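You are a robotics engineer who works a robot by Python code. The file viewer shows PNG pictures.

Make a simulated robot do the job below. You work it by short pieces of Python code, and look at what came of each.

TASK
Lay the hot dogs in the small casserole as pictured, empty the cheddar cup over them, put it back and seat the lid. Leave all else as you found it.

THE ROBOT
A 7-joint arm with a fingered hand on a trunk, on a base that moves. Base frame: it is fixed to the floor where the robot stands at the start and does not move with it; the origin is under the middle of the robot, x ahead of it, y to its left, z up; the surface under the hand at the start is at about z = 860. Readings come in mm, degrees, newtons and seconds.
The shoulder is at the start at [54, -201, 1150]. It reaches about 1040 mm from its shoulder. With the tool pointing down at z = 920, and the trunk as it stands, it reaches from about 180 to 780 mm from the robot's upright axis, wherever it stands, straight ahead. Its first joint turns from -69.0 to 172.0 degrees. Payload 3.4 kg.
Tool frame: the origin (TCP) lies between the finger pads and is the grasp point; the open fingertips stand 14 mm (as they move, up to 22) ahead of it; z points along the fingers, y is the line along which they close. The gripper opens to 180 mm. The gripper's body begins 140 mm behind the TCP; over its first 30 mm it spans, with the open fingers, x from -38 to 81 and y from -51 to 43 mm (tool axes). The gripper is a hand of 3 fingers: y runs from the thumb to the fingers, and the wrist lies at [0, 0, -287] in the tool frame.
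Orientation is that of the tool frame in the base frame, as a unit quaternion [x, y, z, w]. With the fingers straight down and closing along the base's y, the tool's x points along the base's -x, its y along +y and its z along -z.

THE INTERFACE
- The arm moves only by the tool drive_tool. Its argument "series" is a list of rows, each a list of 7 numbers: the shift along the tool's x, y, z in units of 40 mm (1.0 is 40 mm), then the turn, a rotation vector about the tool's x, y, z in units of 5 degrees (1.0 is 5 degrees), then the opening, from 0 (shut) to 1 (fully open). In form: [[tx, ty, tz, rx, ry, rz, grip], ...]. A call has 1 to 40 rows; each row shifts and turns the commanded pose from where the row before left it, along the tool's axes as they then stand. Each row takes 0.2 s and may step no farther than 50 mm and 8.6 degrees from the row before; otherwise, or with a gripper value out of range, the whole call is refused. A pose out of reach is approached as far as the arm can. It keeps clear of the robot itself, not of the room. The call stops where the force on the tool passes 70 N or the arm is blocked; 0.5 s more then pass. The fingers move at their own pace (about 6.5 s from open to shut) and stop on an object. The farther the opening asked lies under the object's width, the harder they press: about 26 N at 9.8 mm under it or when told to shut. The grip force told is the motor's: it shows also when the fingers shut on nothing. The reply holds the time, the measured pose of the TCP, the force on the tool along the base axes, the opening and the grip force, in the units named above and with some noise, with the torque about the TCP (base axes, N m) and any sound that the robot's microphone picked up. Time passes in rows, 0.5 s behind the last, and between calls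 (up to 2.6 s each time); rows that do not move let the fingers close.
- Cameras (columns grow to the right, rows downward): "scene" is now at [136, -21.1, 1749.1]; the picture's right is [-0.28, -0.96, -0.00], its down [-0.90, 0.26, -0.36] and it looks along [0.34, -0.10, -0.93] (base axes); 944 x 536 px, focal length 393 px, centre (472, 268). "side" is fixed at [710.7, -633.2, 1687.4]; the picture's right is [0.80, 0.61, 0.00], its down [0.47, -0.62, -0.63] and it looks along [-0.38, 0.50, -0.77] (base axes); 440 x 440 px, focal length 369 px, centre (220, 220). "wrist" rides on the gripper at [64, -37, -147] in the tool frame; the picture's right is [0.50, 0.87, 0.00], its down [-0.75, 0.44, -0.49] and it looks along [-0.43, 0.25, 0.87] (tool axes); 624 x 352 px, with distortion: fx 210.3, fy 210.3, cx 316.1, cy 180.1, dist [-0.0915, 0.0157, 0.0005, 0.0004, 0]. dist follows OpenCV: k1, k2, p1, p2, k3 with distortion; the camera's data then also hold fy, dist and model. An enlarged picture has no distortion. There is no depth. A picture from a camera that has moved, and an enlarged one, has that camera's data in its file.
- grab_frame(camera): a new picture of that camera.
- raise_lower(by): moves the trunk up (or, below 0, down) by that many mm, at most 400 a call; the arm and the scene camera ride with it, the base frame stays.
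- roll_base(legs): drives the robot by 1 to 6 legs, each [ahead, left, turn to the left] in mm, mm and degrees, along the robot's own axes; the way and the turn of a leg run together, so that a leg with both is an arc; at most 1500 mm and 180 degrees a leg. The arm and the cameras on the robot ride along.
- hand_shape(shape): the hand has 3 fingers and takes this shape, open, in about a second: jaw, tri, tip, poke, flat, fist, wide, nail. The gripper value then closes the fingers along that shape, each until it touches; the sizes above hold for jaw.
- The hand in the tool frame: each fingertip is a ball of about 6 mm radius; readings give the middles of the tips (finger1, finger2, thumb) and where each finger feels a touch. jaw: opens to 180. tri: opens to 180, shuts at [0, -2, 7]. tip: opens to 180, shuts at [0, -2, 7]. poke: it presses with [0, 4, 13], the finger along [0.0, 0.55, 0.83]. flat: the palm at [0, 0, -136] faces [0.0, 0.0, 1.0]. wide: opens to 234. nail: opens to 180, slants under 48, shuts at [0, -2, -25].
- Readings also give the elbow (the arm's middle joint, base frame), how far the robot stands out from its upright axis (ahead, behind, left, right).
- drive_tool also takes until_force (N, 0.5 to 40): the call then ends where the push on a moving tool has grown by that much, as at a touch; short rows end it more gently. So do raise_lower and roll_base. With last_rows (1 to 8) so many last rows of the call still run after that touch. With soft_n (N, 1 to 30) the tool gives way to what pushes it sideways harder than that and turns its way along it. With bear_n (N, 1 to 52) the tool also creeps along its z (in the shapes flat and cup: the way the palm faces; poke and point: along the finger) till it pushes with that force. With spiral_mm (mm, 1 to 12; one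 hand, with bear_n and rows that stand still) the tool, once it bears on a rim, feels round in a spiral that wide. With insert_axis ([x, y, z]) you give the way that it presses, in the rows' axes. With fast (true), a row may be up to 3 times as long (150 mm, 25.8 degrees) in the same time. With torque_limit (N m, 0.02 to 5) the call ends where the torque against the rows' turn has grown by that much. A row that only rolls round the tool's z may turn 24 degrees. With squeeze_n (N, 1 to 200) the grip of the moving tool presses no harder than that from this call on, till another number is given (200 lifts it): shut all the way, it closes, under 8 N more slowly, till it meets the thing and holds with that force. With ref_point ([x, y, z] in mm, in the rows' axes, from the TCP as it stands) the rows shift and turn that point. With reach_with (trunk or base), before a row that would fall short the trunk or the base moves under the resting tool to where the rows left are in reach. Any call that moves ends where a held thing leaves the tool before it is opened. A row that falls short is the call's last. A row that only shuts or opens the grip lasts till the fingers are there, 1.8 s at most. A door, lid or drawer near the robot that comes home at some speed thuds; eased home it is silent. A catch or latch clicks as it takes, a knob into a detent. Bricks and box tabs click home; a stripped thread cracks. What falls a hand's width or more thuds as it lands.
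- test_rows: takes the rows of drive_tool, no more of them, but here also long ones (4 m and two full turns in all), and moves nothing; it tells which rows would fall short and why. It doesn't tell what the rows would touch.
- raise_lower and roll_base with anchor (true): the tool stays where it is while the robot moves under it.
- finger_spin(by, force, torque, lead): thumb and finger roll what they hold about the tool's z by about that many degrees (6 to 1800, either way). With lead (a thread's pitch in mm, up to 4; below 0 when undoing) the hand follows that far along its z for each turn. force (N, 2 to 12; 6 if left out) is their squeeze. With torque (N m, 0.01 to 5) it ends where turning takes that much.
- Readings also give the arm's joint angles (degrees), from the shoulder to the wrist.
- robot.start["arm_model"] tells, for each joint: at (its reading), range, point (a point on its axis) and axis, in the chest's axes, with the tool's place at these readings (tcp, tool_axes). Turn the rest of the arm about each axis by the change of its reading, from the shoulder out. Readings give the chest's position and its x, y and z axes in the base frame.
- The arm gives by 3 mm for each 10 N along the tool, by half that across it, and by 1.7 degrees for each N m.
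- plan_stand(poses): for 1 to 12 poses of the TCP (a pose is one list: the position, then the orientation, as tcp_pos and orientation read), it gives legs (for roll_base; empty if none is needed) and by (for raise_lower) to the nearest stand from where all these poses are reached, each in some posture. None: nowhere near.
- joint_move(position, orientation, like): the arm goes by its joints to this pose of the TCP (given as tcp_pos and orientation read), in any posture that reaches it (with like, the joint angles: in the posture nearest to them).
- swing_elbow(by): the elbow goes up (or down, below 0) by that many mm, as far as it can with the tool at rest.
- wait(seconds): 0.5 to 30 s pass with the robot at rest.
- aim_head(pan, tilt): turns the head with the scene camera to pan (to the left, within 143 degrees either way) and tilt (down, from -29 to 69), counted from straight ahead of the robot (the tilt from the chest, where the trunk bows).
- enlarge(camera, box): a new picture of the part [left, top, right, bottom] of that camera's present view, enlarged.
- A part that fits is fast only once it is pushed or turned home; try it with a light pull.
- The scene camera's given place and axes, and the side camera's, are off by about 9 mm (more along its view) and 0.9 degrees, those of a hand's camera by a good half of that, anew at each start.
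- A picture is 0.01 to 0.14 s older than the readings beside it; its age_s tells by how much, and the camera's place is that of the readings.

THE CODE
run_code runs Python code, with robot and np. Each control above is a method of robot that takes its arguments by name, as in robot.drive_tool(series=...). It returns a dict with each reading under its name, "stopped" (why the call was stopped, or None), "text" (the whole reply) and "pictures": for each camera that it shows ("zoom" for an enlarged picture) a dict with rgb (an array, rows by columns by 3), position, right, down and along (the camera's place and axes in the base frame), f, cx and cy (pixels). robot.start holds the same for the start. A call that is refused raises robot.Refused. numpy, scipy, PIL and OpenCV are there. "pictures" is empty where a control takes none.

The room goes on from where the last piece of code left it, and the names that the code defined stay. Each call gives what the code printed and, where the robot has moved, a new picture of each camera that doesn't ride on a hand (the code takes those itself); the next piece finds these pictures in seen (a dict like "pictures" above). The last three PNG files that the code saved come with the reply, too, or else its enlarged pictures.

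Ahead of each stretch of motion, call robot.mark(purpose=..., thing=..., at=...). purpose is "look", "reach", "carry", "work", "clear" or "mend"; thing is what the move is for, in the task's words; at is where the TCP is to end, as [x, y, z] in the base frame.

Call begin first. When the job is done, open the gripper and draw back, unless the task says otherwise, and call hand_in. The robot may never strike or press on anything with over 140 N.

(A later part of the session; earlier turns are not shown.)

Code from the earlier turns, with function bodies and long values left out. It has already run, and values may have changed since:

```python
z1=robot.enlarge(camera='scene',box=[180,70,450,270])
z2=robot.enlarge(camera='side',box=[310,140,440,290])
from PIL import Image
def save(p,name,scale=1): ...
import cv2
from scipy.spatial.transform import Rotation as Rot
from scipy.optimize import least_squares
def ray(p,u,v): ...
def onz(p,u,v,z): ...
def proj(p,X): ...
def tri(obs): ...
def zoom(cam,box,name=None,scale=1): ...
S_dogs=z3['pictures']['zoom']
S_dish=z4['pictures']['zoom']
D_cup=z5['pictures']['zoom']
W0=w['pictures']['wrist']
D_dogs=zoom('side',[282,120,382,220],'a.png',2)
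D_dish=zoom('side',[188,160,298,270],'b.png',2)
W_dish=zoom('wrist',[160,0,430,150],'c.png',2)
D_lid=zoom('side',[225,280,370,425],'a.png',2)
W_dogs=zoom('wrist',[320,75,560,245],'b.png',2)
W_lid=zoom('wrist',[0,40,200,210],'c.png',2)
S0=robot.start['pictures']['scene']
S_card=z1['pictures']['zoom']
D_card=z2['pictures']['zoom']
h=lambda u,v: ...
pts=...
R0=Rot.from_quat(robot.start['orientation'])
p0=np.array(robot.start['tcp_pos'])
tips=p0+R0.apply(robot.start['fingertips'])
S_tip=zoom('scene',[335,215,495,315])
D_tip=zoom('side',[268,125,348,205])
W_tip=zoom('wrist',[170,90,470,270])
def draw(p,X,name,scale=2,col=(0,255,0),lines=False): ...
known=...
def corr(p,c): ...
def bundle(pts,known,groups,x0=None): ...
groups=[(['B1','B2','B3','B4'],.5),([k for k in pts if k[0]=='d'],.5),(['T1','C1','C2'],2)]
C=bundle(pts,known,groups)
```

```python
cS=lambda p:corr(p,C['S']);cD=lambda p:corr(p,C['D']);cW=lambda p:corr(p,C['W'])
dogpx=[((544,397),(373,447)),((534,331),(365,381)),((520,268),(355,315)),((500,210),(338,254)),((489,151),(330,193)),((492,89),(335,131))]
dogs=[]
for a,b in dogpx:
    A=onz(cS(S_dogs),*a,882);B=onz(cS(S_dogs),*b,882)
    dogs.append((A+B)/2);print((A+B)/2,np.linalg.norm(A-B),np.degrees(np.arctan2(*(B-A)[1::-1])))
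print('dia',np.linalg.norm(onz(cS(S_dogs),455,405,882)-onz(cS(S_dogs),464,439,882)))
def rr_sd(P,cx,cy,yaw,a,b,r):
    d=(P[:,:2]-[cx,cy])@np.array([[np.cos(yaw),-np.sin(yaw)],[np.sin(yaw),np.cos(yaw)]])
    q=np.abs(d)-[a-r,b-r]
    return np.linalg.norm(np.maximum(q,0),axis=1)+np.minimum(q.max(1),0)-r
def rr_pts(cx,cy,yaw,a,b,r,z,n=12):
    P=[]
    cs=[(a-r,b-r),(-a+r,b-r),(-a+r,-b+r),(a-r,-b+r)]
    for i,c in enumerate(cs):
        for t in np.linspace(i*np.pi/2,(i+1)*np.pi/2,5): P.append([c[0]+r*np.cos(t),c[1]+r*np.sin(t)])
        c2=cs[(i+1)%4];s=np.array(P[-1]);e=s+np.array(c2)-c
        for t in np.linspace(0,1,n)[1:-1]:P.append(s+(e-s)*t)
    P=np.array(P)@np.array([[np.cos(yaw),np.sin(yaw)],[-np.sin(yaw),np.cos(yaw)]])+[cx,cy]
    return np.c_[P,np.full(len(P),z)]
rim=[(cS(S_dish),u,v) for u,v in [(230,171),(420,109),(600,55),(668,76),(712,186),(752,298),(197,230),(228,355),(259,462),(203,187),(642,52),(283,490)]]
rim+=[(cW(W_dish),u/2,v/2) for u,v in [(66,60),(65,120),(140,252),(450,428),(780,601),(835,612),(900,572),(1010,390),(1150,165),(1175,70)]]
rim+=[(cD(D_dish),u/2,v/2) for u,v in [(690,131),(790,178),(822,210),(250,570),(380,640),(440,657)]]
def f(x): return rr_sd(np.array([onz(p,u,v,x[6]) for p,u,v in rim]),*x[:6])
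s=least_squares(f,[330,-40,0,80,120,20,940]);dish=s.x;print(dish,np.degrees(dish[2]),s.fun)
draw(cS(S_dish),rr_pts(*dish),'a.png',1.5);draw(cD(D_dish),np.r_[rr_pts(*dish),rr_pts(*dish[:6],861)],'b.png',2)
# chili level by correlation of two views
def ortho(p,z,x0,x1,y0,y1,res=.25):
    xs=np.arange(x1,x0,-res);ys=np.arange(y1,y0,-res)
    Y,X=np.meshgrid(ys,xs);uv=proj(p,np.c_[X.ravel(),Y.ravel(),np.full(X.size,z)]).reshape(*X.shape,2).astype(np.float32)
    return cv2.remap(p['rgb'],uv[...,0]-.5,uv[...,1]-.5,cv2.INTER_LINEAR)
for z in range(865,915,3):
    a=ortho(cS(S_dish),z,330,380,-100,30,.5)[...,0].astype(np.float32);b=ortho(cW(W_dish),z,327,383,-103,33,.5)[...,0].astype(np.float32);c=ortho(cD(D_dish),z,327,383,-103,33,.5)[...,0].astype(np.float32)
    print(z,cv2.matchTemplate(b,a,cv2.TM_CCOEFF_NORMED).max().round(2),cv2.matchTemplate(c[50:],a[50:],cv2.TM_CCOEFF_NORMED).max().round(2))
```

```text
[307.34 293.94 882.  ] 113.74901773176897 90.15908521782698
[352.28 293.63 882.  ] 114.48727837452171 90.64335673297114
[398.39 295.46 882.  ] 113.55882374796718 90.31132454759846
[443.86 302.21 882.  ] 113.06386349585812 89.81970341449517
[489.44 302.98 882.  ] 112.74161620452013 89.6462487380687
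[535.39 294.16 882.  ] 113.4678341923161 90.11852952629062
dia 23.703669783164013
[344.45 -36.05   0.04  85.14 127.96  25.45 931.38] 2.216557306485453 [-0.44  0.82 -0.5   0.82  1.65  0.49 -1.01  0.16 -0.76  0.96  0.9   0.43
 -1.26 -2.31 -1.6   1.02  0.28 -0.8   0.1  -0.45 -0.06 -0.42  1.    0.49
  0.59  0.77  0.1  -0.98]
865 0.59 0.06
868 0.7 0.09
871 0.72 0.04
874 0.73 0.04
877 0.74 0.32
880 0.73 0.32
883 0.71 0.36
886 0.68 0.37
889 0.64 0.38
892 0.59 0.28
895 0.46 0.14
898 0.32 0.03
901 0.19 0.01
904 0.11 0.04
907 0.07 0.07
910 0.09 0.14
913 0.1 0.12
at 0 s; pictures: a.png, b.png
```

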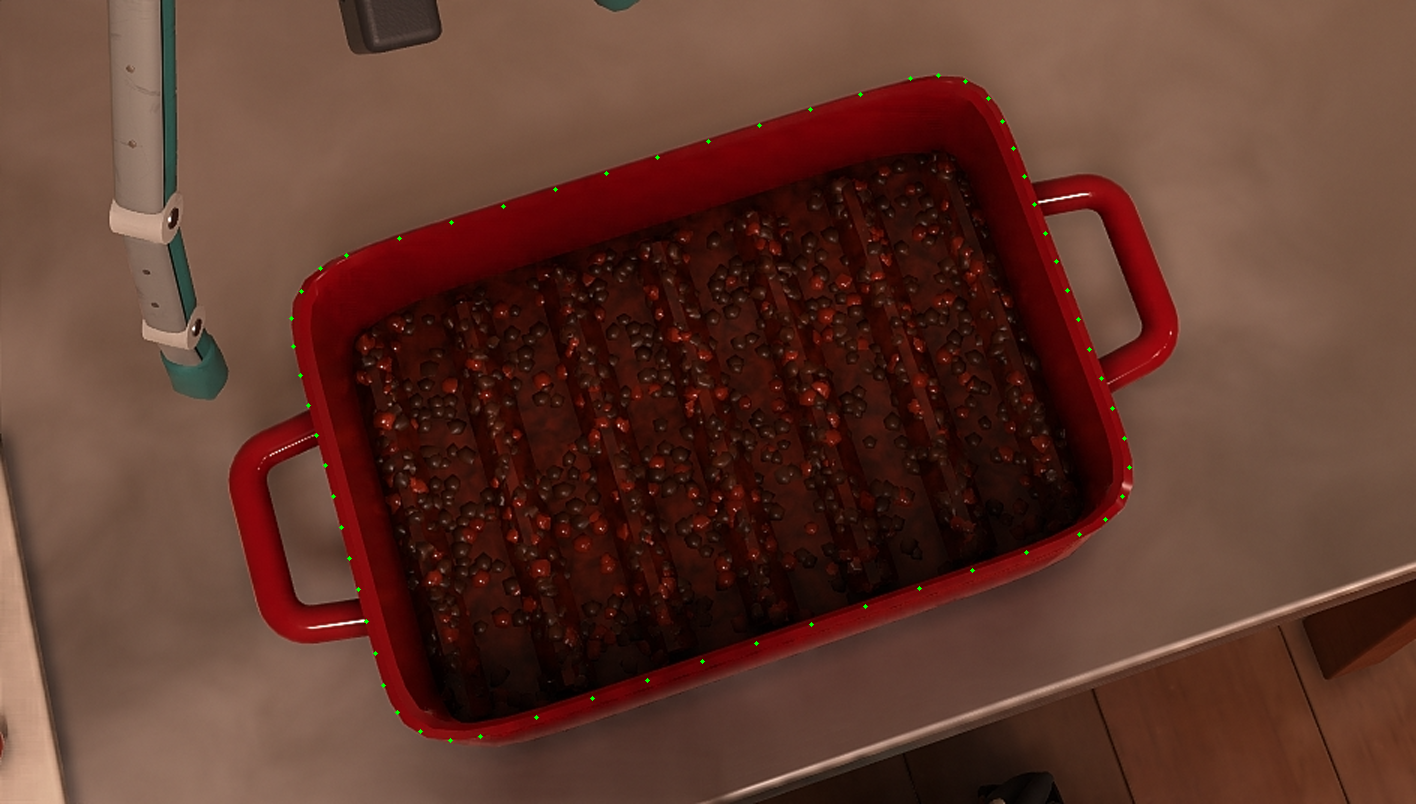

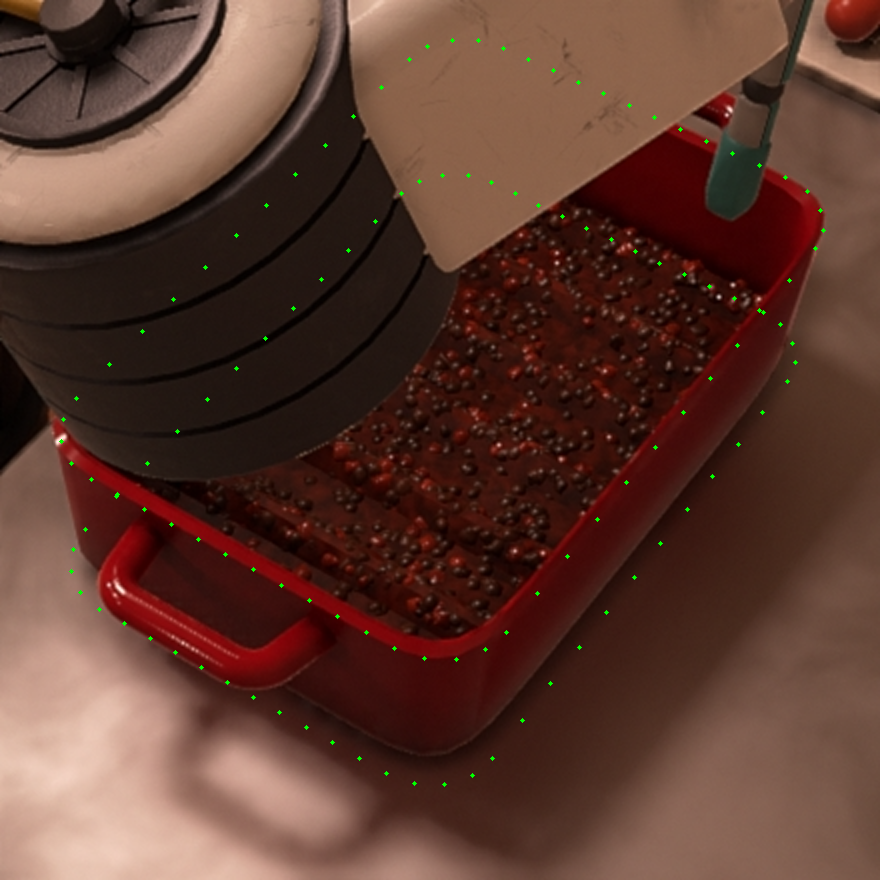

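```python
for z in range(871,896,3):
    a=ortho(cS(S_dish),z,335,375,-100,30,.5)[...,0].astype(np.float32);b=ortho(cW(W_dish),z,327,383,-108,38,.5)[...,0].astype(np.float32);c=ortho(cD(D_dish),z,327,383,-108,38,.5)[...,0].astype(np.float32)
    o=[]
    for m in (b,c):
        r=cv2.matchTemplate(m,a,cv2.TM_CCOEFF_NORMED);o+=[r.max().round(2),(np.array(np.unravel_index(r.argmax(),r.shape))-16)*.5]
    print(z,o)
def ortho2(p,z,c,yaw,a,b,res=.25):
    xs=np.arange(a,-a,-res);ys=np.arange(b,-b,-res)
    Y,X=np.meshgrid(ys,xs);XX=c[0]+X*np.cos(yaw)-Y*np.sin(yaw);YY=c[1]+X*np.sin(yaw)+Y*np.cos(yaw)
    uv=proj(p,np.c_[XX.ravel(),YY.ravel(),np.full(X.size,z)]).reshape(*X.shape,2).astype(np.float32)
    return cv2.remap(p['rgb'],uv[...,0]-.5,uv[...,1]-.5,cv2.INTER_CUBIC)
def gam(a,g=.6): return (255*(a/255.)**g).astype(np.uint8)
Image.fromarray(gam(ortho2(cS(S_dish),884,dish[:2],dish[2],100,140))).save('a.png')
Image.fromarray(gam(ortho2(cW(W_dish),884,dish[:2],dish[2],100,140))).save('b.png')
S_cup=zoom('scene',[560,205,720,295],'c.png')
```

```text
871 [np.float32(0.75), array([2.5, 0. ]), np.float32(0.32), array([ 6.5, -7.5])]
874 [np.float32(0.76), array([1.5, 0. ]), np.float32(0.33), array([ 7.5, -8. ])]
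877 [np.float32(0.75), array([ 0.5, -0.5]), np.float32(0.35), array([ 6.5, -7. ])]
880 [np.float32(0.74), array([ 0., -1.]), np.float32(0.34), array([ 4. , -4.5])]
883 [np.float32(0.72), array([-1. , -1.5]), np.float32(0.34), array([ 2., -2.])]
886 [np.float32(0.69), array([-2. , -1.5]), np.float32(0.33), array([0., 0.])]
889 [np.float32(0.67), array([-2.5, -2. ]), np.float32(0.33), array([-6. ,  6.5])]
892 [np.float32(0.63), array([-3.5, -2.5]), np.float32(0.33), array([-7.5,  8. ])]
895 [np.float32(0.59), array([-4. , -2.5]), np.float32(0.32), array([-6.5,  7. ])]
at 0 s; pictures: a.png, b.png, c.png
```

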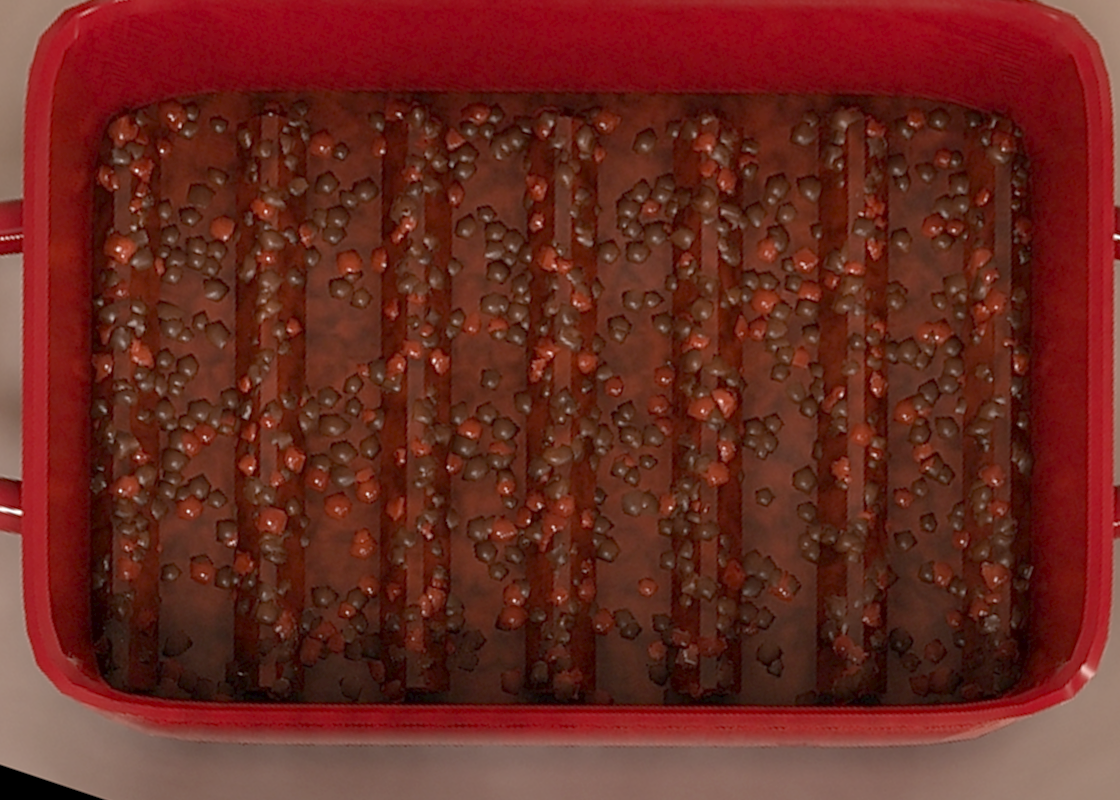

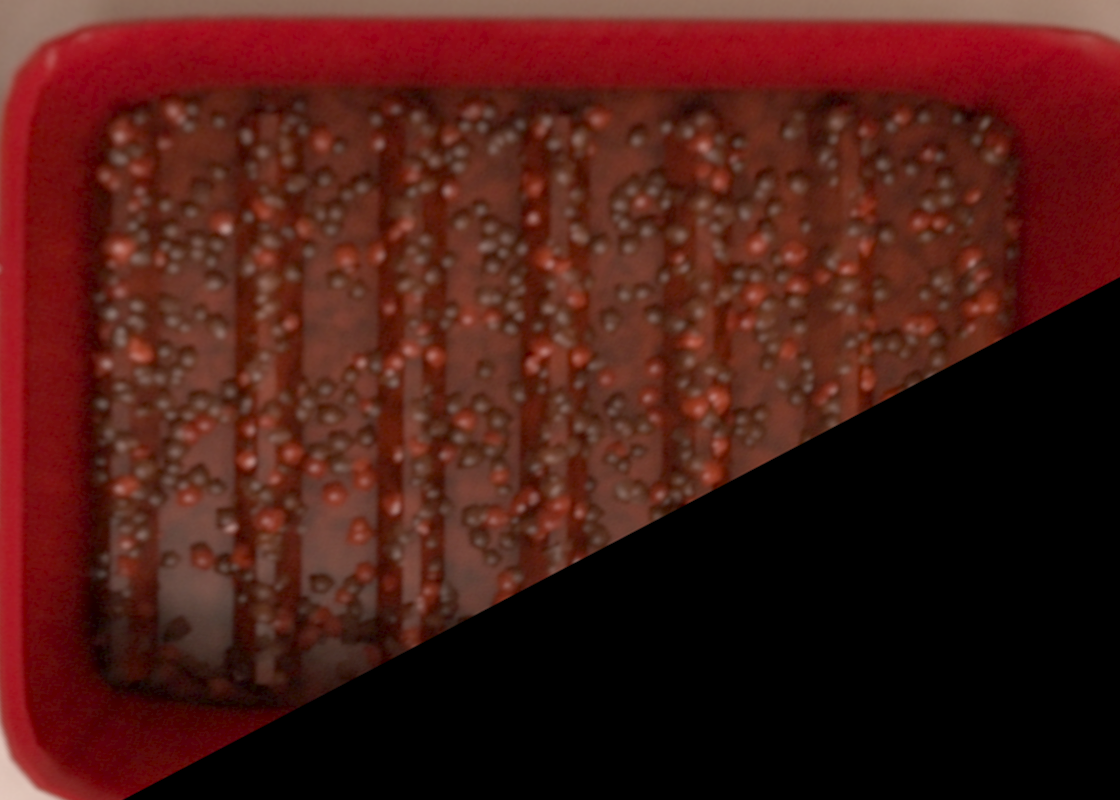

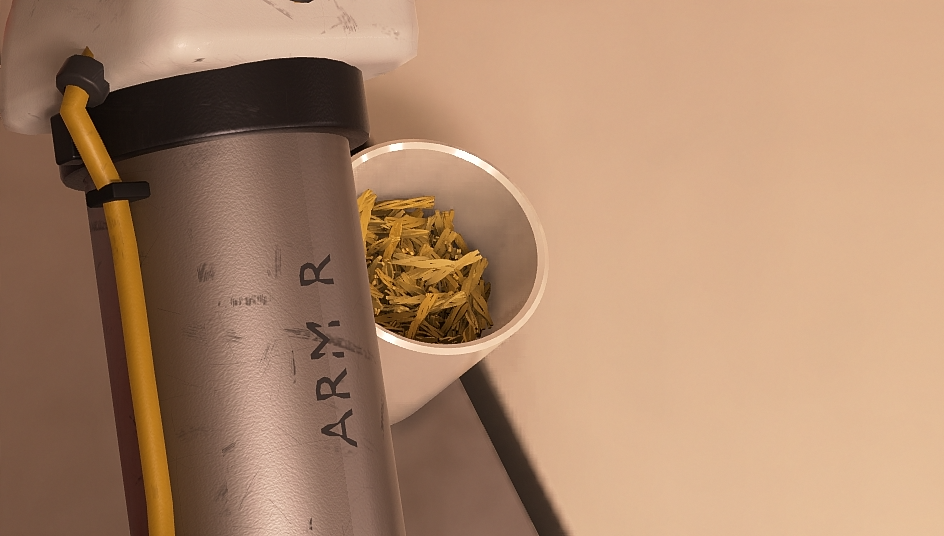

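```python
from scipy.spatial.transform import Slerp
from scipy.ndimage import gaussian_filter1d
st=dict(robot.start)
RD=Rot.from_quat([0,1,0,0])
def Rz(d): return Rot.from_euler('z',d,degrees=True)
def Rx(d): return Rot.from_euler('x',d,degrees=True)
def Ry(d): return Rot.from_euler('y',d,degrees=True)
def pose(): return np.array(st['tcp_pos'],float),Rot.from_quat(st['orientation'])
cmd={'p':pose()[0],'R':pose()[1],'g':180.}
def show(r):
    print({k:r[k] for k in r if k not in('text','pictures','chest axes','stands out','head pan, tilt','trunk travel left (down, up)','arm_model')})
def plan(wps,v=36,w=7.5,blend=25,start=None,ramp=3):
    """wps: list of (p,R,opening mm). Rounded corners, eased ends."""
    p,R,g=start or (cmd['p'],cmd['R'],cmd['g'])
    P=[np.array(p,float)];Q=[R.as_quat()];G=[g];ds=.02
    for p2,R2,g2 in wps:
        p2=np.array(p2,float);rv=(R.inv()*R2).as_rotvec()
        n=max(2,int(max(np.linalg.norm(p2-p)/v,np.degrees(np.linalg.norm(rv))/w,abs(g2-g)/6.5)/ds))
        for t in np.linspace(0,1,n+1)[1:]:
            P.append(p+(p2-p)*t);q=(R*Rot.from_rotvec(rv*t)).as_quat();Q.append(q if q@Q[-1]>0 else -q);G.append(g+(g2-g)*t)
        p,R,g=p2,R2,g2
    A=np.c_[P,Q,G];sg=min(blend/v/ds/2,len(A)/6)
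    if sg>0.5:
        m=min(len(A)-1,int(4*sg)+1)
        B=np.r_[2*A[0]-A[m:0:-1],A,2*A[-1]-A[-2:-m-2:-1]];B=gaussian_filter1d(B,sg,axis=0)[m:-m];B[0]=A[0];B[-1]=A[-1];A=B
    L=(len(A)-1)*ds;N=1
    while True:
        sp=np.minimum(1,np.minimum(np.arange(1,N+1),np.arange(N,0,-1))/ramp)
        if sp.sum()>=L:break
        N+=1
    u=np.r_[0,np.cumsum(sp)]/sp.sum()*(len(A)-1)
    A=np.stack([np.interp(u,np.arange(len(A)),A[:,k]) for k in range(8)],1)
    return [(a[:3],Rot.from_quat(a[3:7]),a[7]) for a in A]
def rows_of(T):
    rows=[]
    for (p,R,g),(p2,R2,g2) in zip(T,T[1:]):
        rows.append([float(x) for x in np.r_[R.inv().apply(p2-p)/40,np.degrees((R.inv()*R2).as_rotvec())/5,np.clip(g2/180,0,1)]])
    return rows
def run(T,extra=[],quiet=False,**kw):
    global st
    rows=rows_of(T)+[[0,0,0,0,0,0,g/180] for g in extra]
    assert len(rows)<=40,len(rows)
    r=robot.drive_tool(series=rows,**kw);st=r
    cmd.update(p=T[-1][0],R=T[-1][1],g=rows[-1][6]*180)
    p,R=pose();e=p-cmd['p'];er=np.degrees((R*cmd['R'].inv()).as_rotvec())
    if r['stopped']: cmd.update(p=p,R=R)
    if not quiet: show(r)
    print(len(rows),'rows; err',e,er,'stopped:',r['stopped'])
    return r
def go(wps,v=36,w=7.5,blend=25,ramp=3,**kw): return run(plan(wps,v,w,blend,ramp=ramp),**kw)
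def grip(g,n=1,**kw): return run([(cmd['p'],cmd['R'],cmd['g'])],extra=[g]*n,**kw)
def test(wps):
    r=robot.test_rows(series=rows_of([(cmd['p'],cmd['R'],cmd['g'])]+[(np.array(p,float),R,g) for p,R,g in wps]));print(r['text']);return r
RG=Rz(90)*RD
test([([301,294,950],RG,80),([301,294,887],RG,45),([301,294,990],RG,45),([341,60,990],Rz(2)*RD,45),([341,60,900],Rz(2)*RD,45),([341,60,990],Rz(2)*RD,45),([529,294,990],RG,45),([529,294,887],RG,45),([529,294,990],RG,45),([348,-130,990],Rz(182)*RD,45),([348,-130,900],Rz(182)*RD,45)])
rimc=[(cS(S_cup),u,v) for u,v in [(360,151),(415,139),(480,158),(530,202),(549,258),(535,308),(490,346),(440,354),(385,340)]]+[(cD(D_cup),u/2,v/2) for u,v in [(162,385),(200,277),(280,209),(385,183),(480,210),(540,275),(555,350),(520,445),(440,515),(330,542),(230,510),(180,450)]]
def f(x): return [np.linalg.norm(onz(p,u,v,x[2])[:2]-x[:2])-x[3] for p,u,v in rimc]
s=least_squares(f,[340,-380,950,40]);cup=s.x;print(cup,s.fun)
for z in (930,940,945):print(onz(cD(D_cup),550/2,460/2,z),onz(cD(D_cup),672/2,520/2,z-5))
_=zoom('side',[340,160,440,280],'a.png',2)
```

```text
every row is in reach
fingertips at the last pose, as now bent (base frame): [[431.0, -175.0, 895.0], [265.0, -180.0, 895.0], [343.0, -34.0, 895.0]]
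[ 359.48 -440.98  959.25   41.89] [ 1.53  0.61 -0.82 -0.76 -0.83 -1.25 -0.77 -0.34  0.46  1.18  1.02  0.75
  0.28 -0.63 -0.79 -0.53 -0.34  0.05  0.44  0.41  0.31]
[ 396.  -426.4  930. ] [ 424.96 -419.17  925.  ]
[ 400.14 -429.07  940.  ] [ 428.69 -421.91  935.  ]
[ 402.21 -430.4   945.  ] [ 430.55 -423.28  940.  ]
at 0 s; pictures: scene, side, a.png
```

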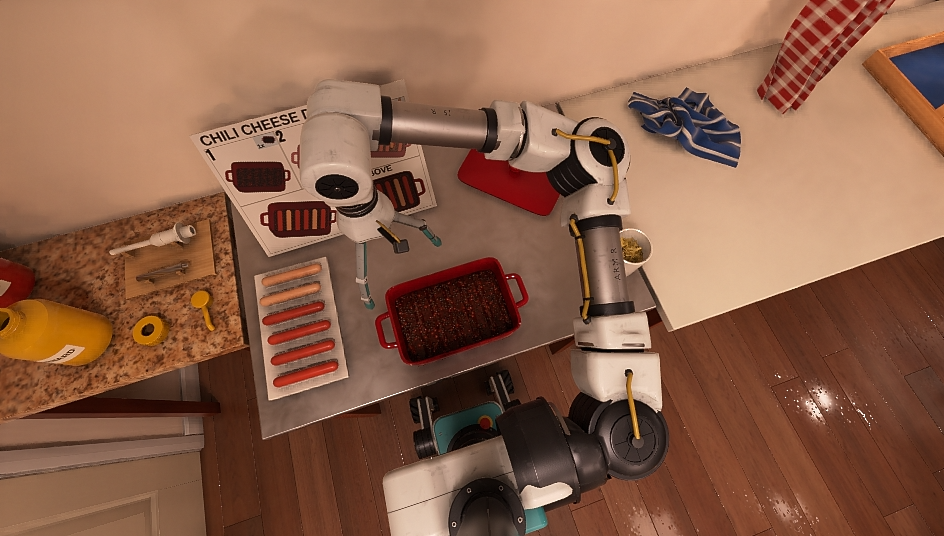

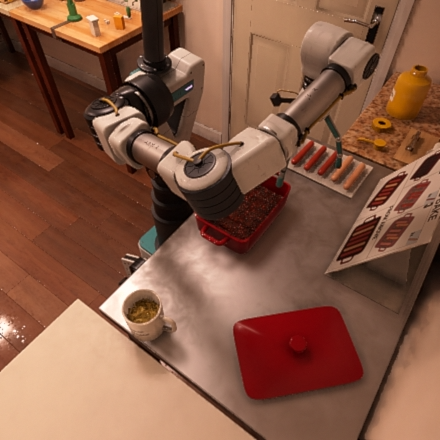

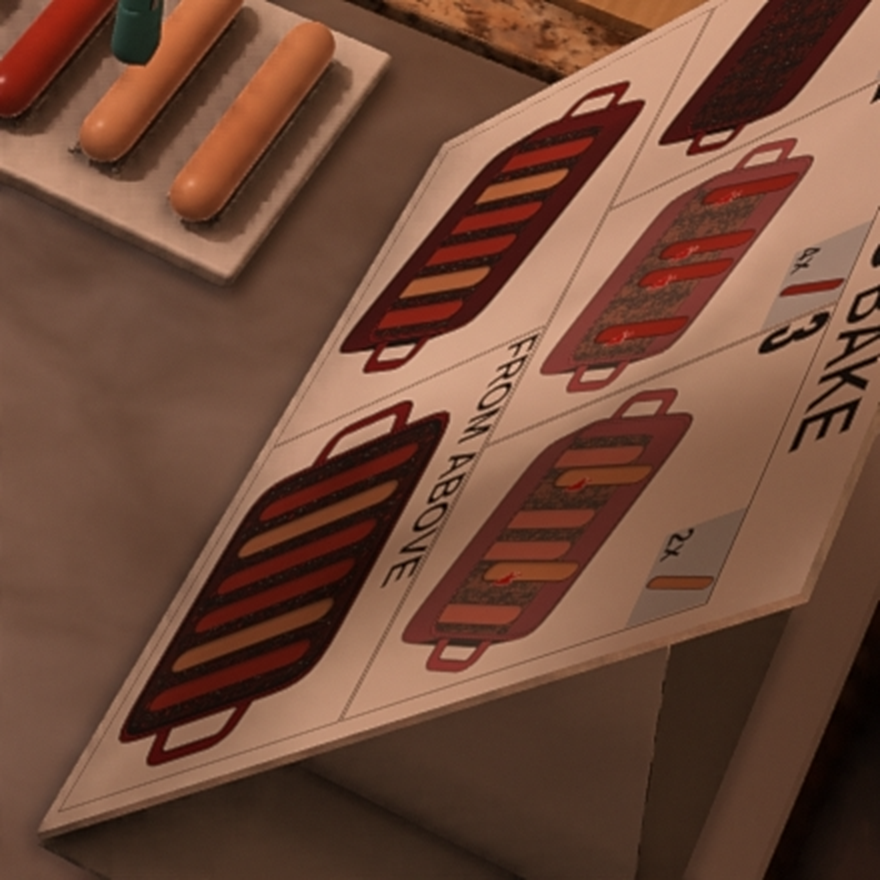

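```python
robot.mark(purpose='reach',thing='first red hot dog',at=[301,294,887])
r=go([([310,285,1000],RG,92),([301,294,955],RG,80)],blend=40)
W1=robot.grab_frame(camera='wrist')['pictures']['wrist']
def tipsw(s=None):
    s=s or st
    return np.array(s['tcp_pos'])+Rot.from_quat(s['orientation']).apply(s['fingertips'])
def ends(d,ang=90,L=56.8): u=np.array([np.cos(np.radians(ang)),np.sin(np.radians(ang)),0]);return [d-L*u,d,d+L*u]
allends=np.concatenate([ends(d) for d in dogs])
st1=st
draw(cW(W1),np.r_[allends,tipsw()],'a.png',2)
S1=zoom('scene',[200,300,380,420]);draw(cS(S1),np.r_[allends,tipsw()],'b.png',1)
D1=zoom('side',[240,60,350,170]);draw(cD(D1),np.r_[allends,tipsw()],'c.png',2)
```

```text
{'stopped': None, 'clock': 5.0, 'tcp_pos': [299.7, 295.4, 956.0], 'orientation': [-0.707, 0.708, 0.001, 0.001], 'contact_force': [-0.1, 0.0, -0.1], 'wrist_torque': [-0.01, 0.0, 0.01], 'width': 79.4, 'gripper_force': 0.1, 'shape': 'jaw', 'fingertips': [[39.8, 23.1, 7.1], [-40.2, 23.5, 6.8], [0.2, -45.8, 7.0]], 'joint angles': [109.5, -18.9, -86.4, 81.8, -78.0, 91.1, 101.3], 'elbow': [397.1, -47.7, 1231.8], "joints allow a turn about the tool's z of": [70.0, -270.0], 'robot x, y, heading': [-0.3, 2.4, -0.1], 'chest position': [38.0, 0.1, 1152.2]}
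18 rows; err [-1.3  1.4  1. ] [ 0.16 -0.   -0.08] stopped: None
at 5 s; pictures: scene, side, a.png, b.png, c.png
```

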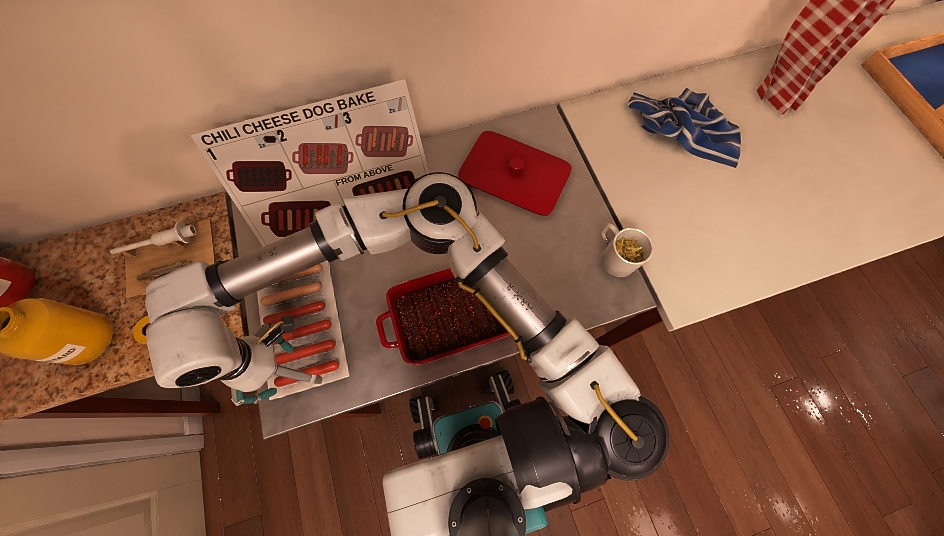

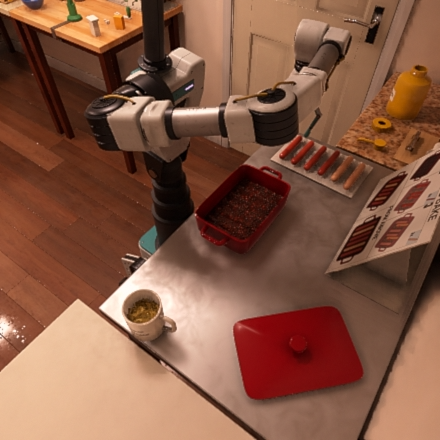

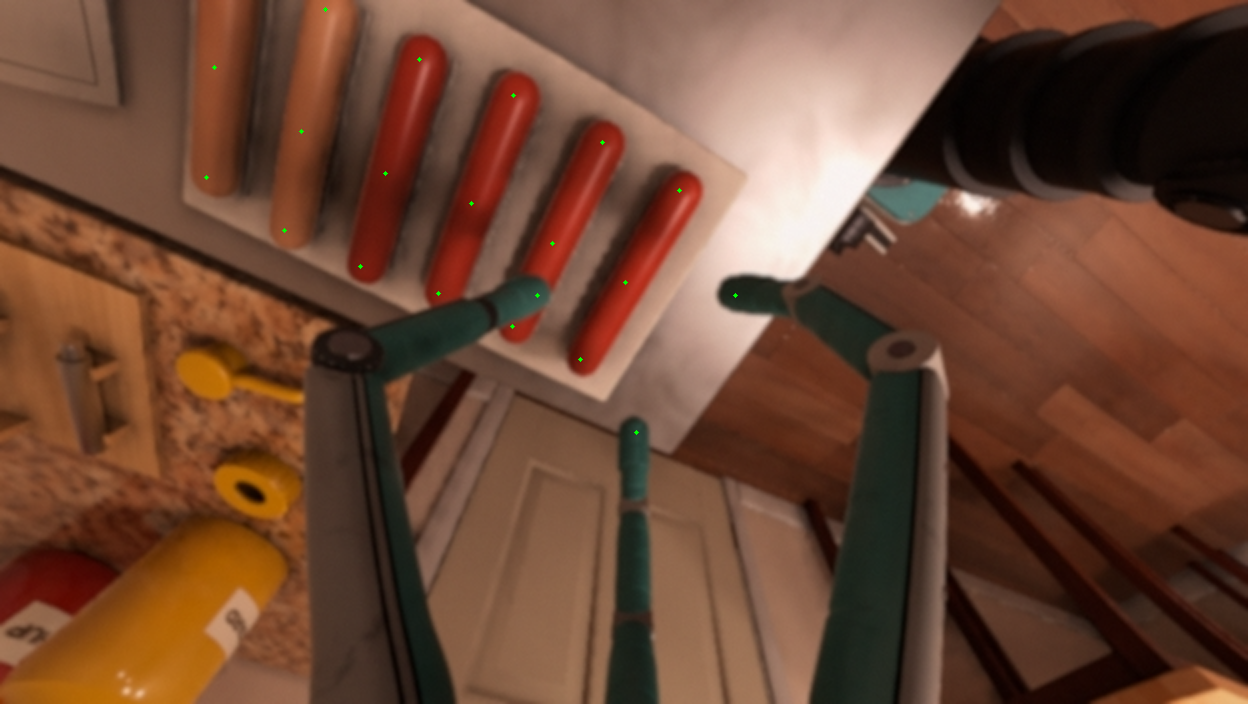

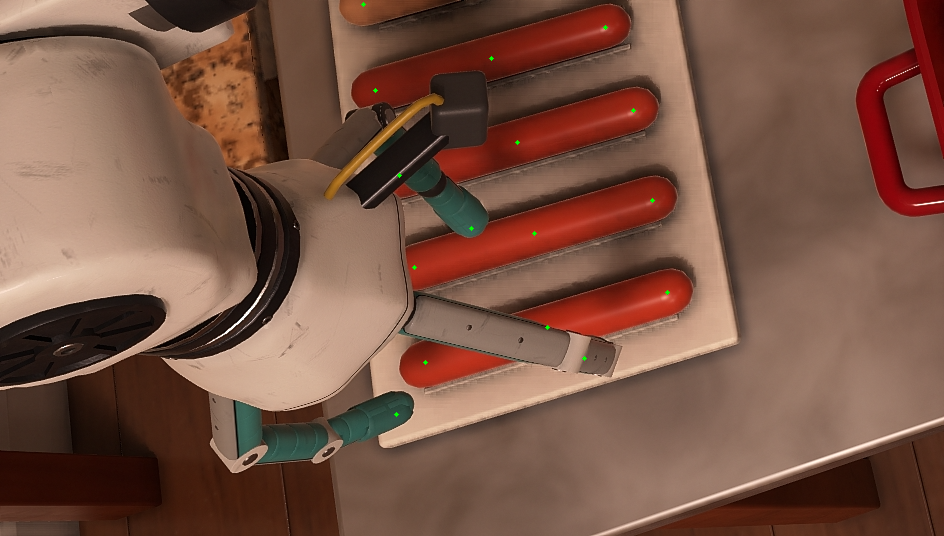

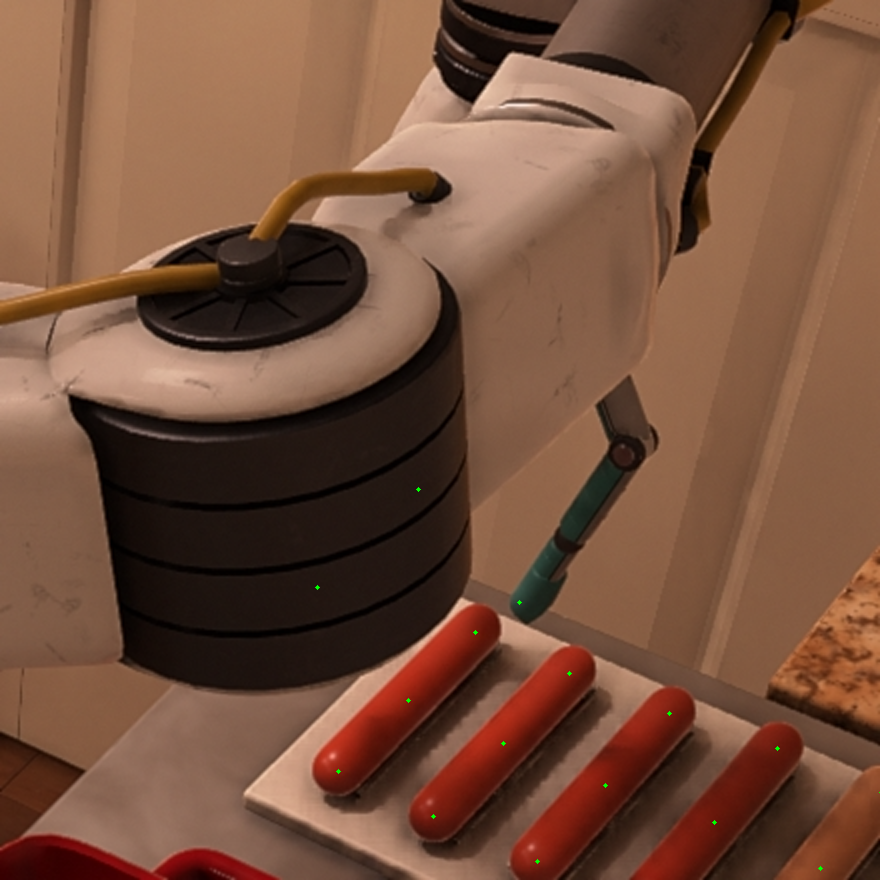

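```python
S_cup1=zoom('scene',[550,205,710,295],'a.png')
S_lid1=zoom('scene',[435,122,600,222],'b.png')
D_dish1=zoom('side',[185,150,300,265],'c.png',2)
def inplane(p,u,v,s,fi,off=0):
    P=np.array(s['tcp_pos']);R=Rot.from_quat(s['orientation']);o,d=ray(p,u,v);o=R.inv().apply(o-P);d=R.inv().apply(d)
    a=np.radians([30,150,270][fi]);e=np.array([np.cos(a),np.sin(a),0]);n=np.cross([0,0,1],e)
    if o@n<0:n=-n
    X=o+d*(off-o@n)/(d@n);return np.array([X@e,X[2]])
print('thumb80',inplane(cD(D1),312,226.5,st1,2,9),inplane(cD(D1),284.5,273,st1,2),inplane(cD(D1),263,302.5,st1,2))
print('f2 80',inplane(cS(S1),248,461,st1,1,9),inplane(cS(S1),327,451,st1,1,8),inplane(cS(S1),400,406,st1,1))
print('f2 180',inplane(cD(D_tip),777/2,161/2,robot.start,1,9),inplane(cD(D_tip),795/2,342/2,robot.start,1,8),inplane(cD(D_tip),387,228,robot.start,1))
print('W f1 80',inplane(cW(W1),901/2,349/2,st1,0,9),inplane(cW(W1),797/2,298/2,st1,0,0),inplane(cW(W1),735/2,293/2,st1,0))
print('W th 80',inplane(cW(W1),348/2,347/2,st1,2,9),inplane(cW(W1),492/2,311/2,st1,2,0),inplane(cW(W1),533/2,293/2,st1,2))
print('W f1 180',inplane(cW(W0),930/2,346/2,robot.start,0,9),inplane(cW(W0),886/2,252/2,robot.start,0,8))
```

```text
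thumb80 [ 76.85 -80.5 ] [ 60.79 -26.64] [48.86  6.95]
f2 80 [ 66.48 -85.94] [ 61.11 -36.14] [42.59  3.65]
f2 180 [ 75.21 -81.79] [ 91.07 -33.34] [96.95  6.56]
W f1 80 [ 69.4  -75.78] [ 63.28 -18.29] [46.39  8.89]
W th 80 [ 73.9  -78.64] [ 56.42 -21.11] [47.73  7.6 ]
W f1 180 [ 74.27 -79.32] [ 89.62 -32.85]
at 5 s; pictures: a.png, b.png, c.png
```

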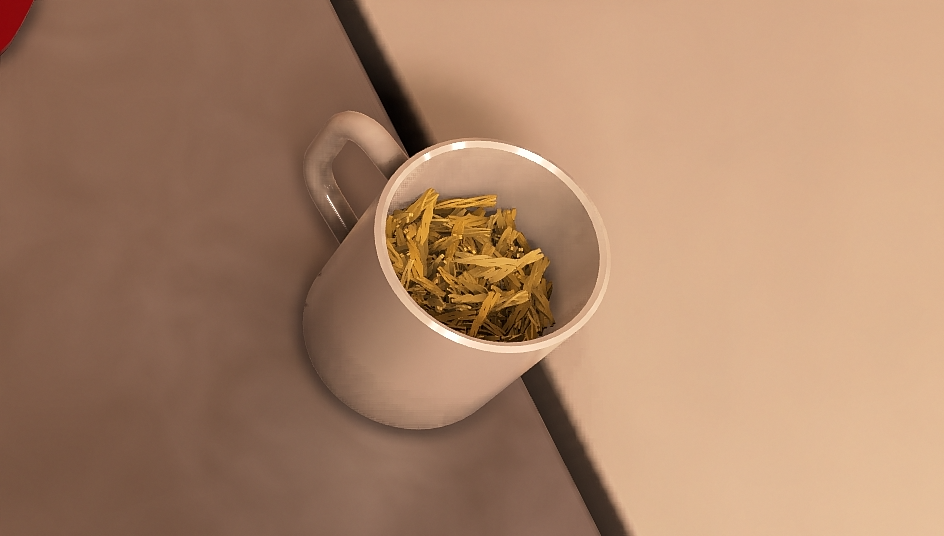

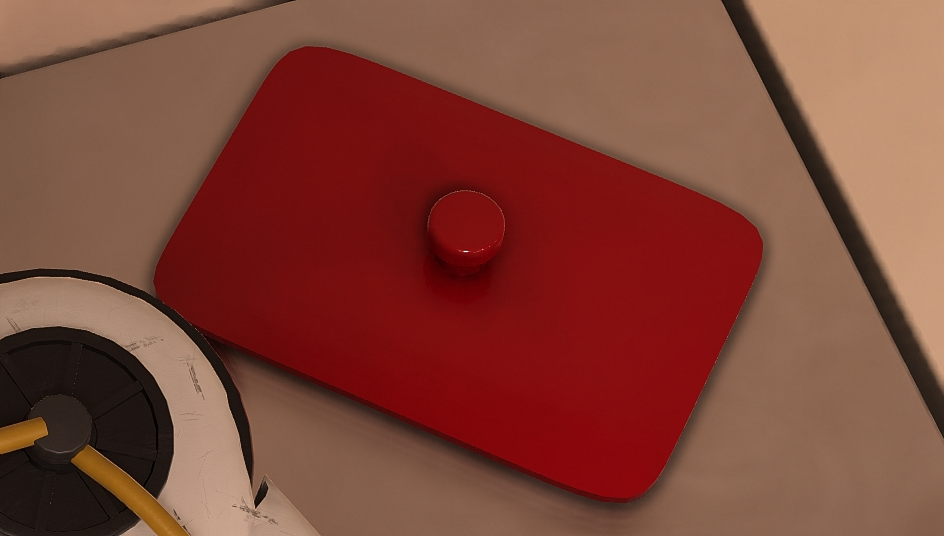

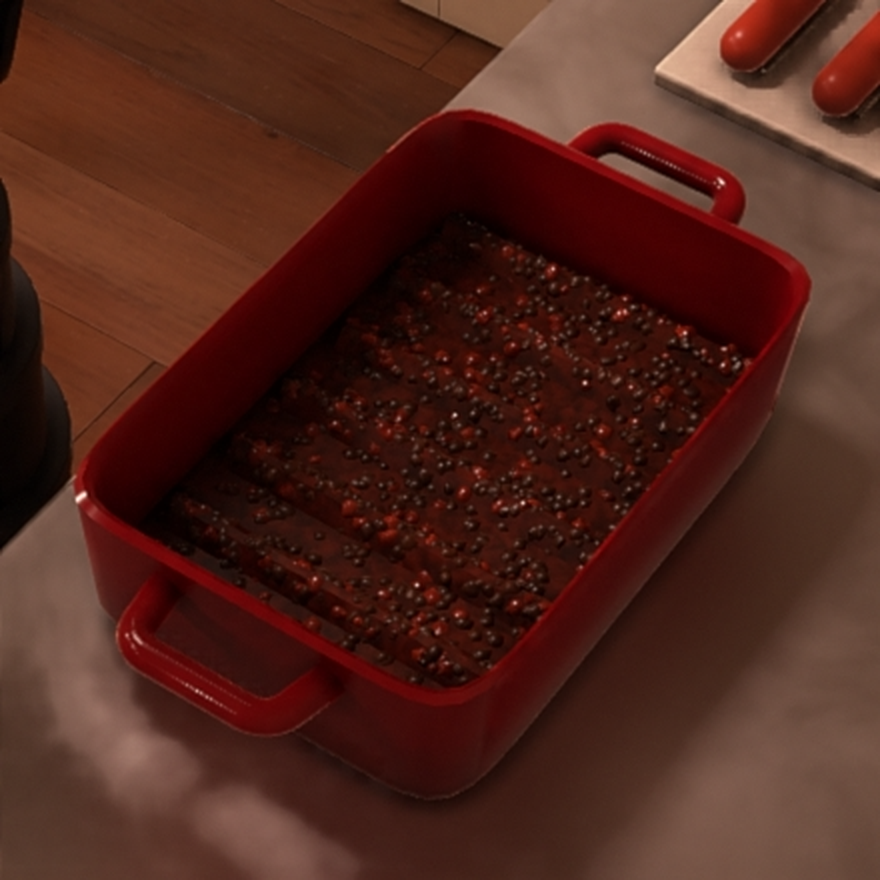

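```python
W1a=zoom('wrist',[200,70,440,230],'a.png',2)
W1b=zoom('wrist',[70,0,330,160],'b.png',2)
S_card1=zoom('scene',[250,80,430,190],'c.png')
```

```text
at 5 s; pictures: a.png, b.png, c.png
```

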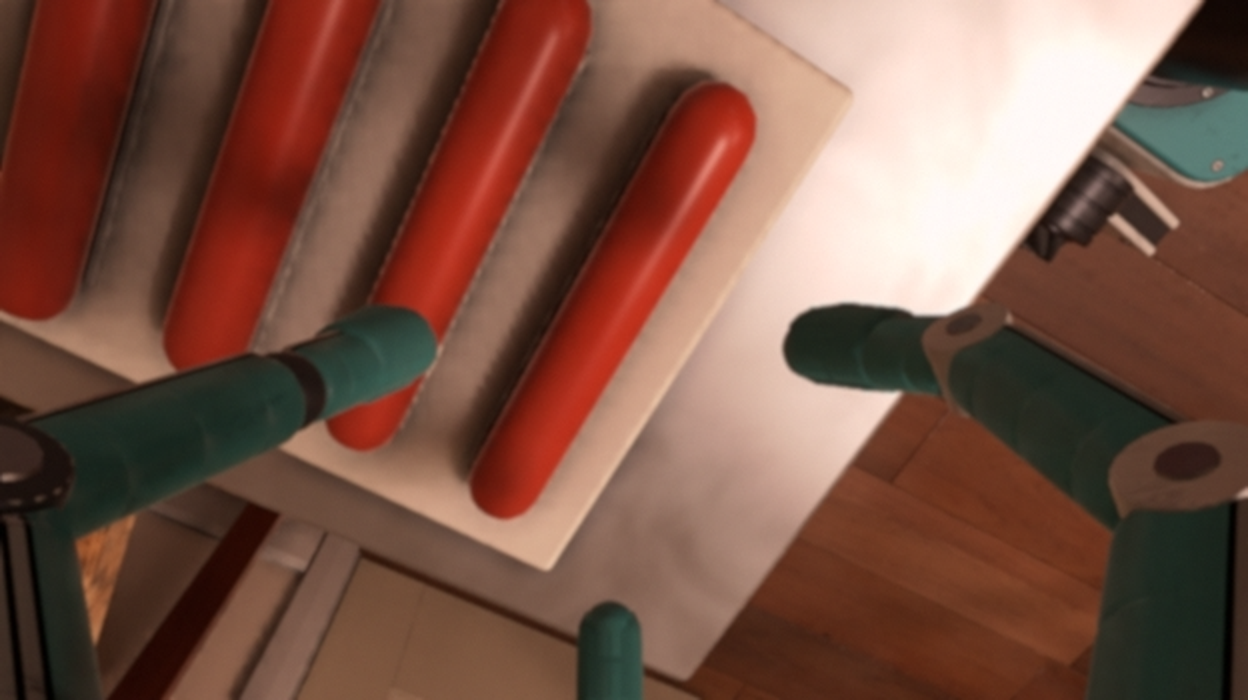

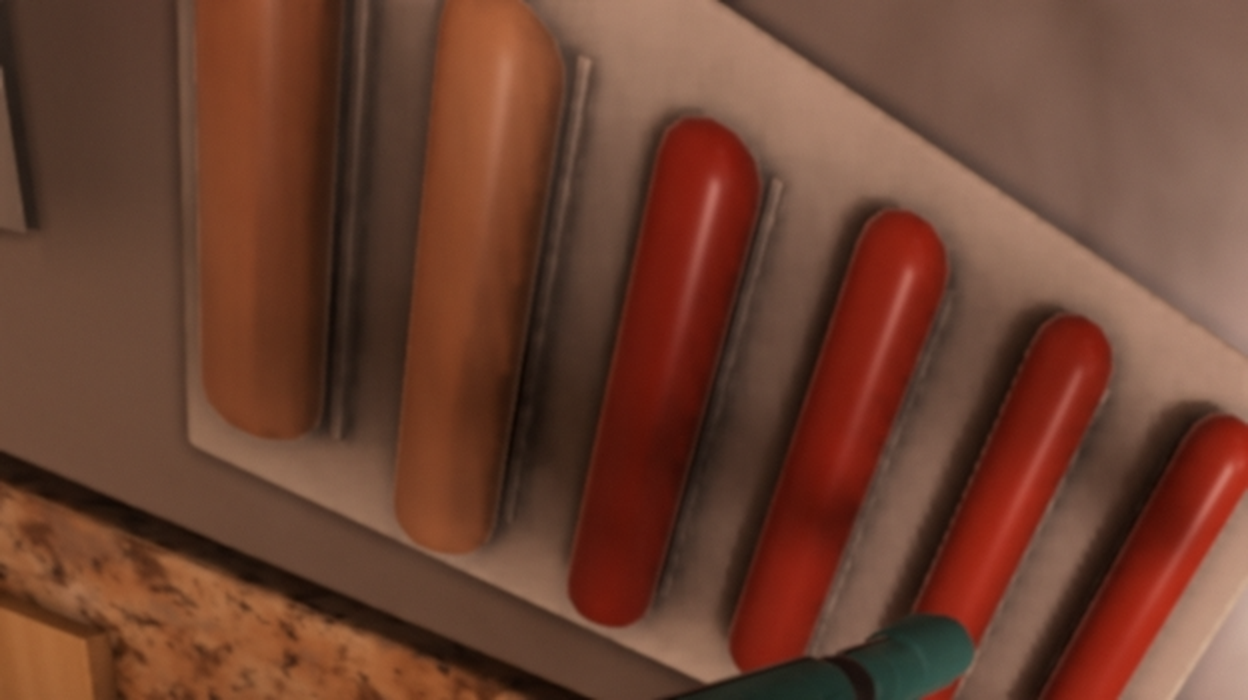

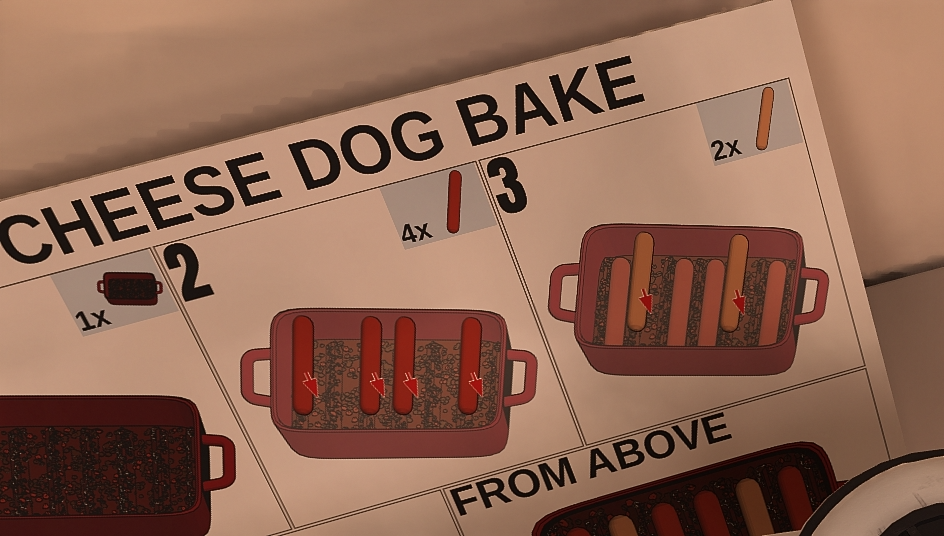

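```python
for k,p,u,v in [('B3',W1a,851,92),('B4',W1a,550,570),('T1',W1a,689,681),('d1r',W1a,716,123),('d1l',W1a,504,487),('B2',W1b,189,442),('d4r',W1b,706,178),('d3r',W1b,899,262),('d5l',W1b,448,508),('d6l',W1b,264,390)]:
    pts[k].append(('W',p,u/2,v/2))
pts['B3'].append(('D',D1,245/2,796/2));pts['d1r'].append(('D',D1,338/2,770/2));pts['d1l'].append(('D',D1,478/2,629/2))
pts['knob'].append(('S',S_lid1,466,221))
t1=tipsw(st1)
known+=[('W',W1a,404/2,341/2,t1[2],1.2),('W',W1a,815/2,348/2,t1[0],1.2),('W',W1a,305,627/2,t1[1],1.2),('D',D1,263,302.5,t1[2],1.2),('S',S1,472,221,t1[2],1.5),('S',S1,400,405,t1[1],1.5)]
pts.pop('hL')
C=bundle(pts,known,groups)
print(S1['position'],S1['along'],S0['position'],S0['along'])
dogs=[]
for a,b in dogpx:
    A=onz(cS(S_dogs),*a,882);B=onz(cS(S_dogs),*b,882)
    dogs.append((A+B)/2);print((A+B)/2)
```

```text
34.13482564094453 {'S': array([-1.11,  0.39, 16.31, -1.25,  0.02, -0.24]), 'D': array([ 4.66, -0.63,  9.25,  0.27, -0.19, -0.23]), 'W': array([ 0.31, -3.66, -9.87,  0.22, -0.25, -0.34])}
B1 [561.82 214.19 868.8 ] [0.2, 0.4, 0.3]
B2 [561.18 381.87 869.26] [0.2, 0.4, 0.4, 0.4]
B3 [277.36 212.36 869.33] [0.7, 0.5, 0.8, 0.2]
B4 [275.3  379.27 869.72] [0.7, 0.4, 0.6]
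T1 [204.64 403.72 859.45] [0.4, 1.5, 1.5]
C1 [601.26 346.48 866.83] [0.5, 1.2, 1.4]
C2 [621.99 -69.03 868.24] [0.4, 0.1, 0.5]
C3 [ 772.85  -63.22 1123.18] [0.3, 0.3]
d6r [533.93 237.1  882.36] [0.3, 0.8, 0.7]
d6l [533.06 350.47 881.75] [0.6, 0.7, 0.5, 1.0]
d5r [488.54 246.06 881.45] [1.1, 0.7, 1.5]
d5l [486.95 358.7  882.62] [0.6, 0.8, 1.2, 1.8]
d4r [443.01 245.79 881.17] [0.7, 0.7, 0.6, 0.8]
d3r [397.49 238.66 882.15] [0.6, 0.8, 0.9, 0.5]
d1r [305.84 235.86 883.03] [0.6, 1.0, 0.8, 0.5]
d1l [304.27 350.73 882.32] [0.7, 1.7, 0.6, 1.0]
knob [ 662.45 -285.45  903.03] [0.4, 0.3, 0.6]
S [ 1.11 -0.62  0.24]
S [-0.46 -0.04 -0.2 ]
D [-0.4   0.22  0.37]
D [-0.19 -0.32 -0.32]
W [-1.43  0.65 -0.87]
W [ 1.35 -1.27 -0.83]
W [ 0.08 -0.54 -0.23]
W [-0.79  0.23  0.08]
W [-0.21 -0.57 -0.03]
W [-0.55  0.43  0.51]
D [-0.86  0.1   0.56]
S [-1.3   0.73 -0.05]
S [-1.14  1.76  0.59]
[ 134.9  -17.  1749.4] [ 0.34 -0.1  -0.93] [ 136.   -21.1 1749.1] [ 0.34 -0.1  -0.93]
[305.24 293.56 882.  ]
[350.27 293.34 882.  ]
[396.45 295.27 882.  ]
[441.97 302.12 882.  ]
[487.61 302.97 882.  ]
[533.65 294.25 882.  ]
at 5 s; pictures: none, as the robot has not moved
```

```python
def sync():
    p,R=pose();cmd.update(p=p,R=R)
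sync()
RG=Rz(90.3)*RD
r=go([([298.4,293.5,912],RG,43),([298.4,293.5,886.5],RG,43)],v=12,blend=5,ramp=2)
print(tipsw())
Wz=zoom('wrist',[236,130,396,230],'a.png',2)
Sz=zoom('scene',[250,335,370,415],'b.png')
Dz=zoom('side',[260,105,330,175],'c.png',2)
```

```text
{'stopped': None, 'clock': 7.3, 'tcp_pos': [296.9, 293.4, 884.9], 'orientation': [0.709, -0.705, 0.0, 0.0], 'contact_force': [-0.2, 0.2, -0.5], 'wrist_torque': [0.01, 0.03, 0.03], 'width': 43.5, 'gripper_force': 0.1, 'shape': 'jaw', 'fingertips': [[24.2, 14.6, 6.7], [-23.8, 13.1, 6.7], [-0.1, -27.8, 7.6]], 'joint angles': [104.2, -19.0, -92.5, 83.9, -82.4, 85.8, 102.0], 'elbow': [403.4, -47.7, 1195.9], "joints allow a turn about the tool's z of": [70.0, -270.0], 'robot x, y, heading': [-0.3, 2.4, -0.1], 'chest position': [38.2, 0.1, 1152.2]}
9 rows; err [-1.5 -0.1 -1.6] [-0.   -0.    0.02] stopped: None
[[282.44 269.12 878.2 ]
 [283.67 317.13 878.2 ]
 [324.7  293.66 877.3 ]]
at 7 s; pictures: scene, side, a.png, b.png, c.png
```

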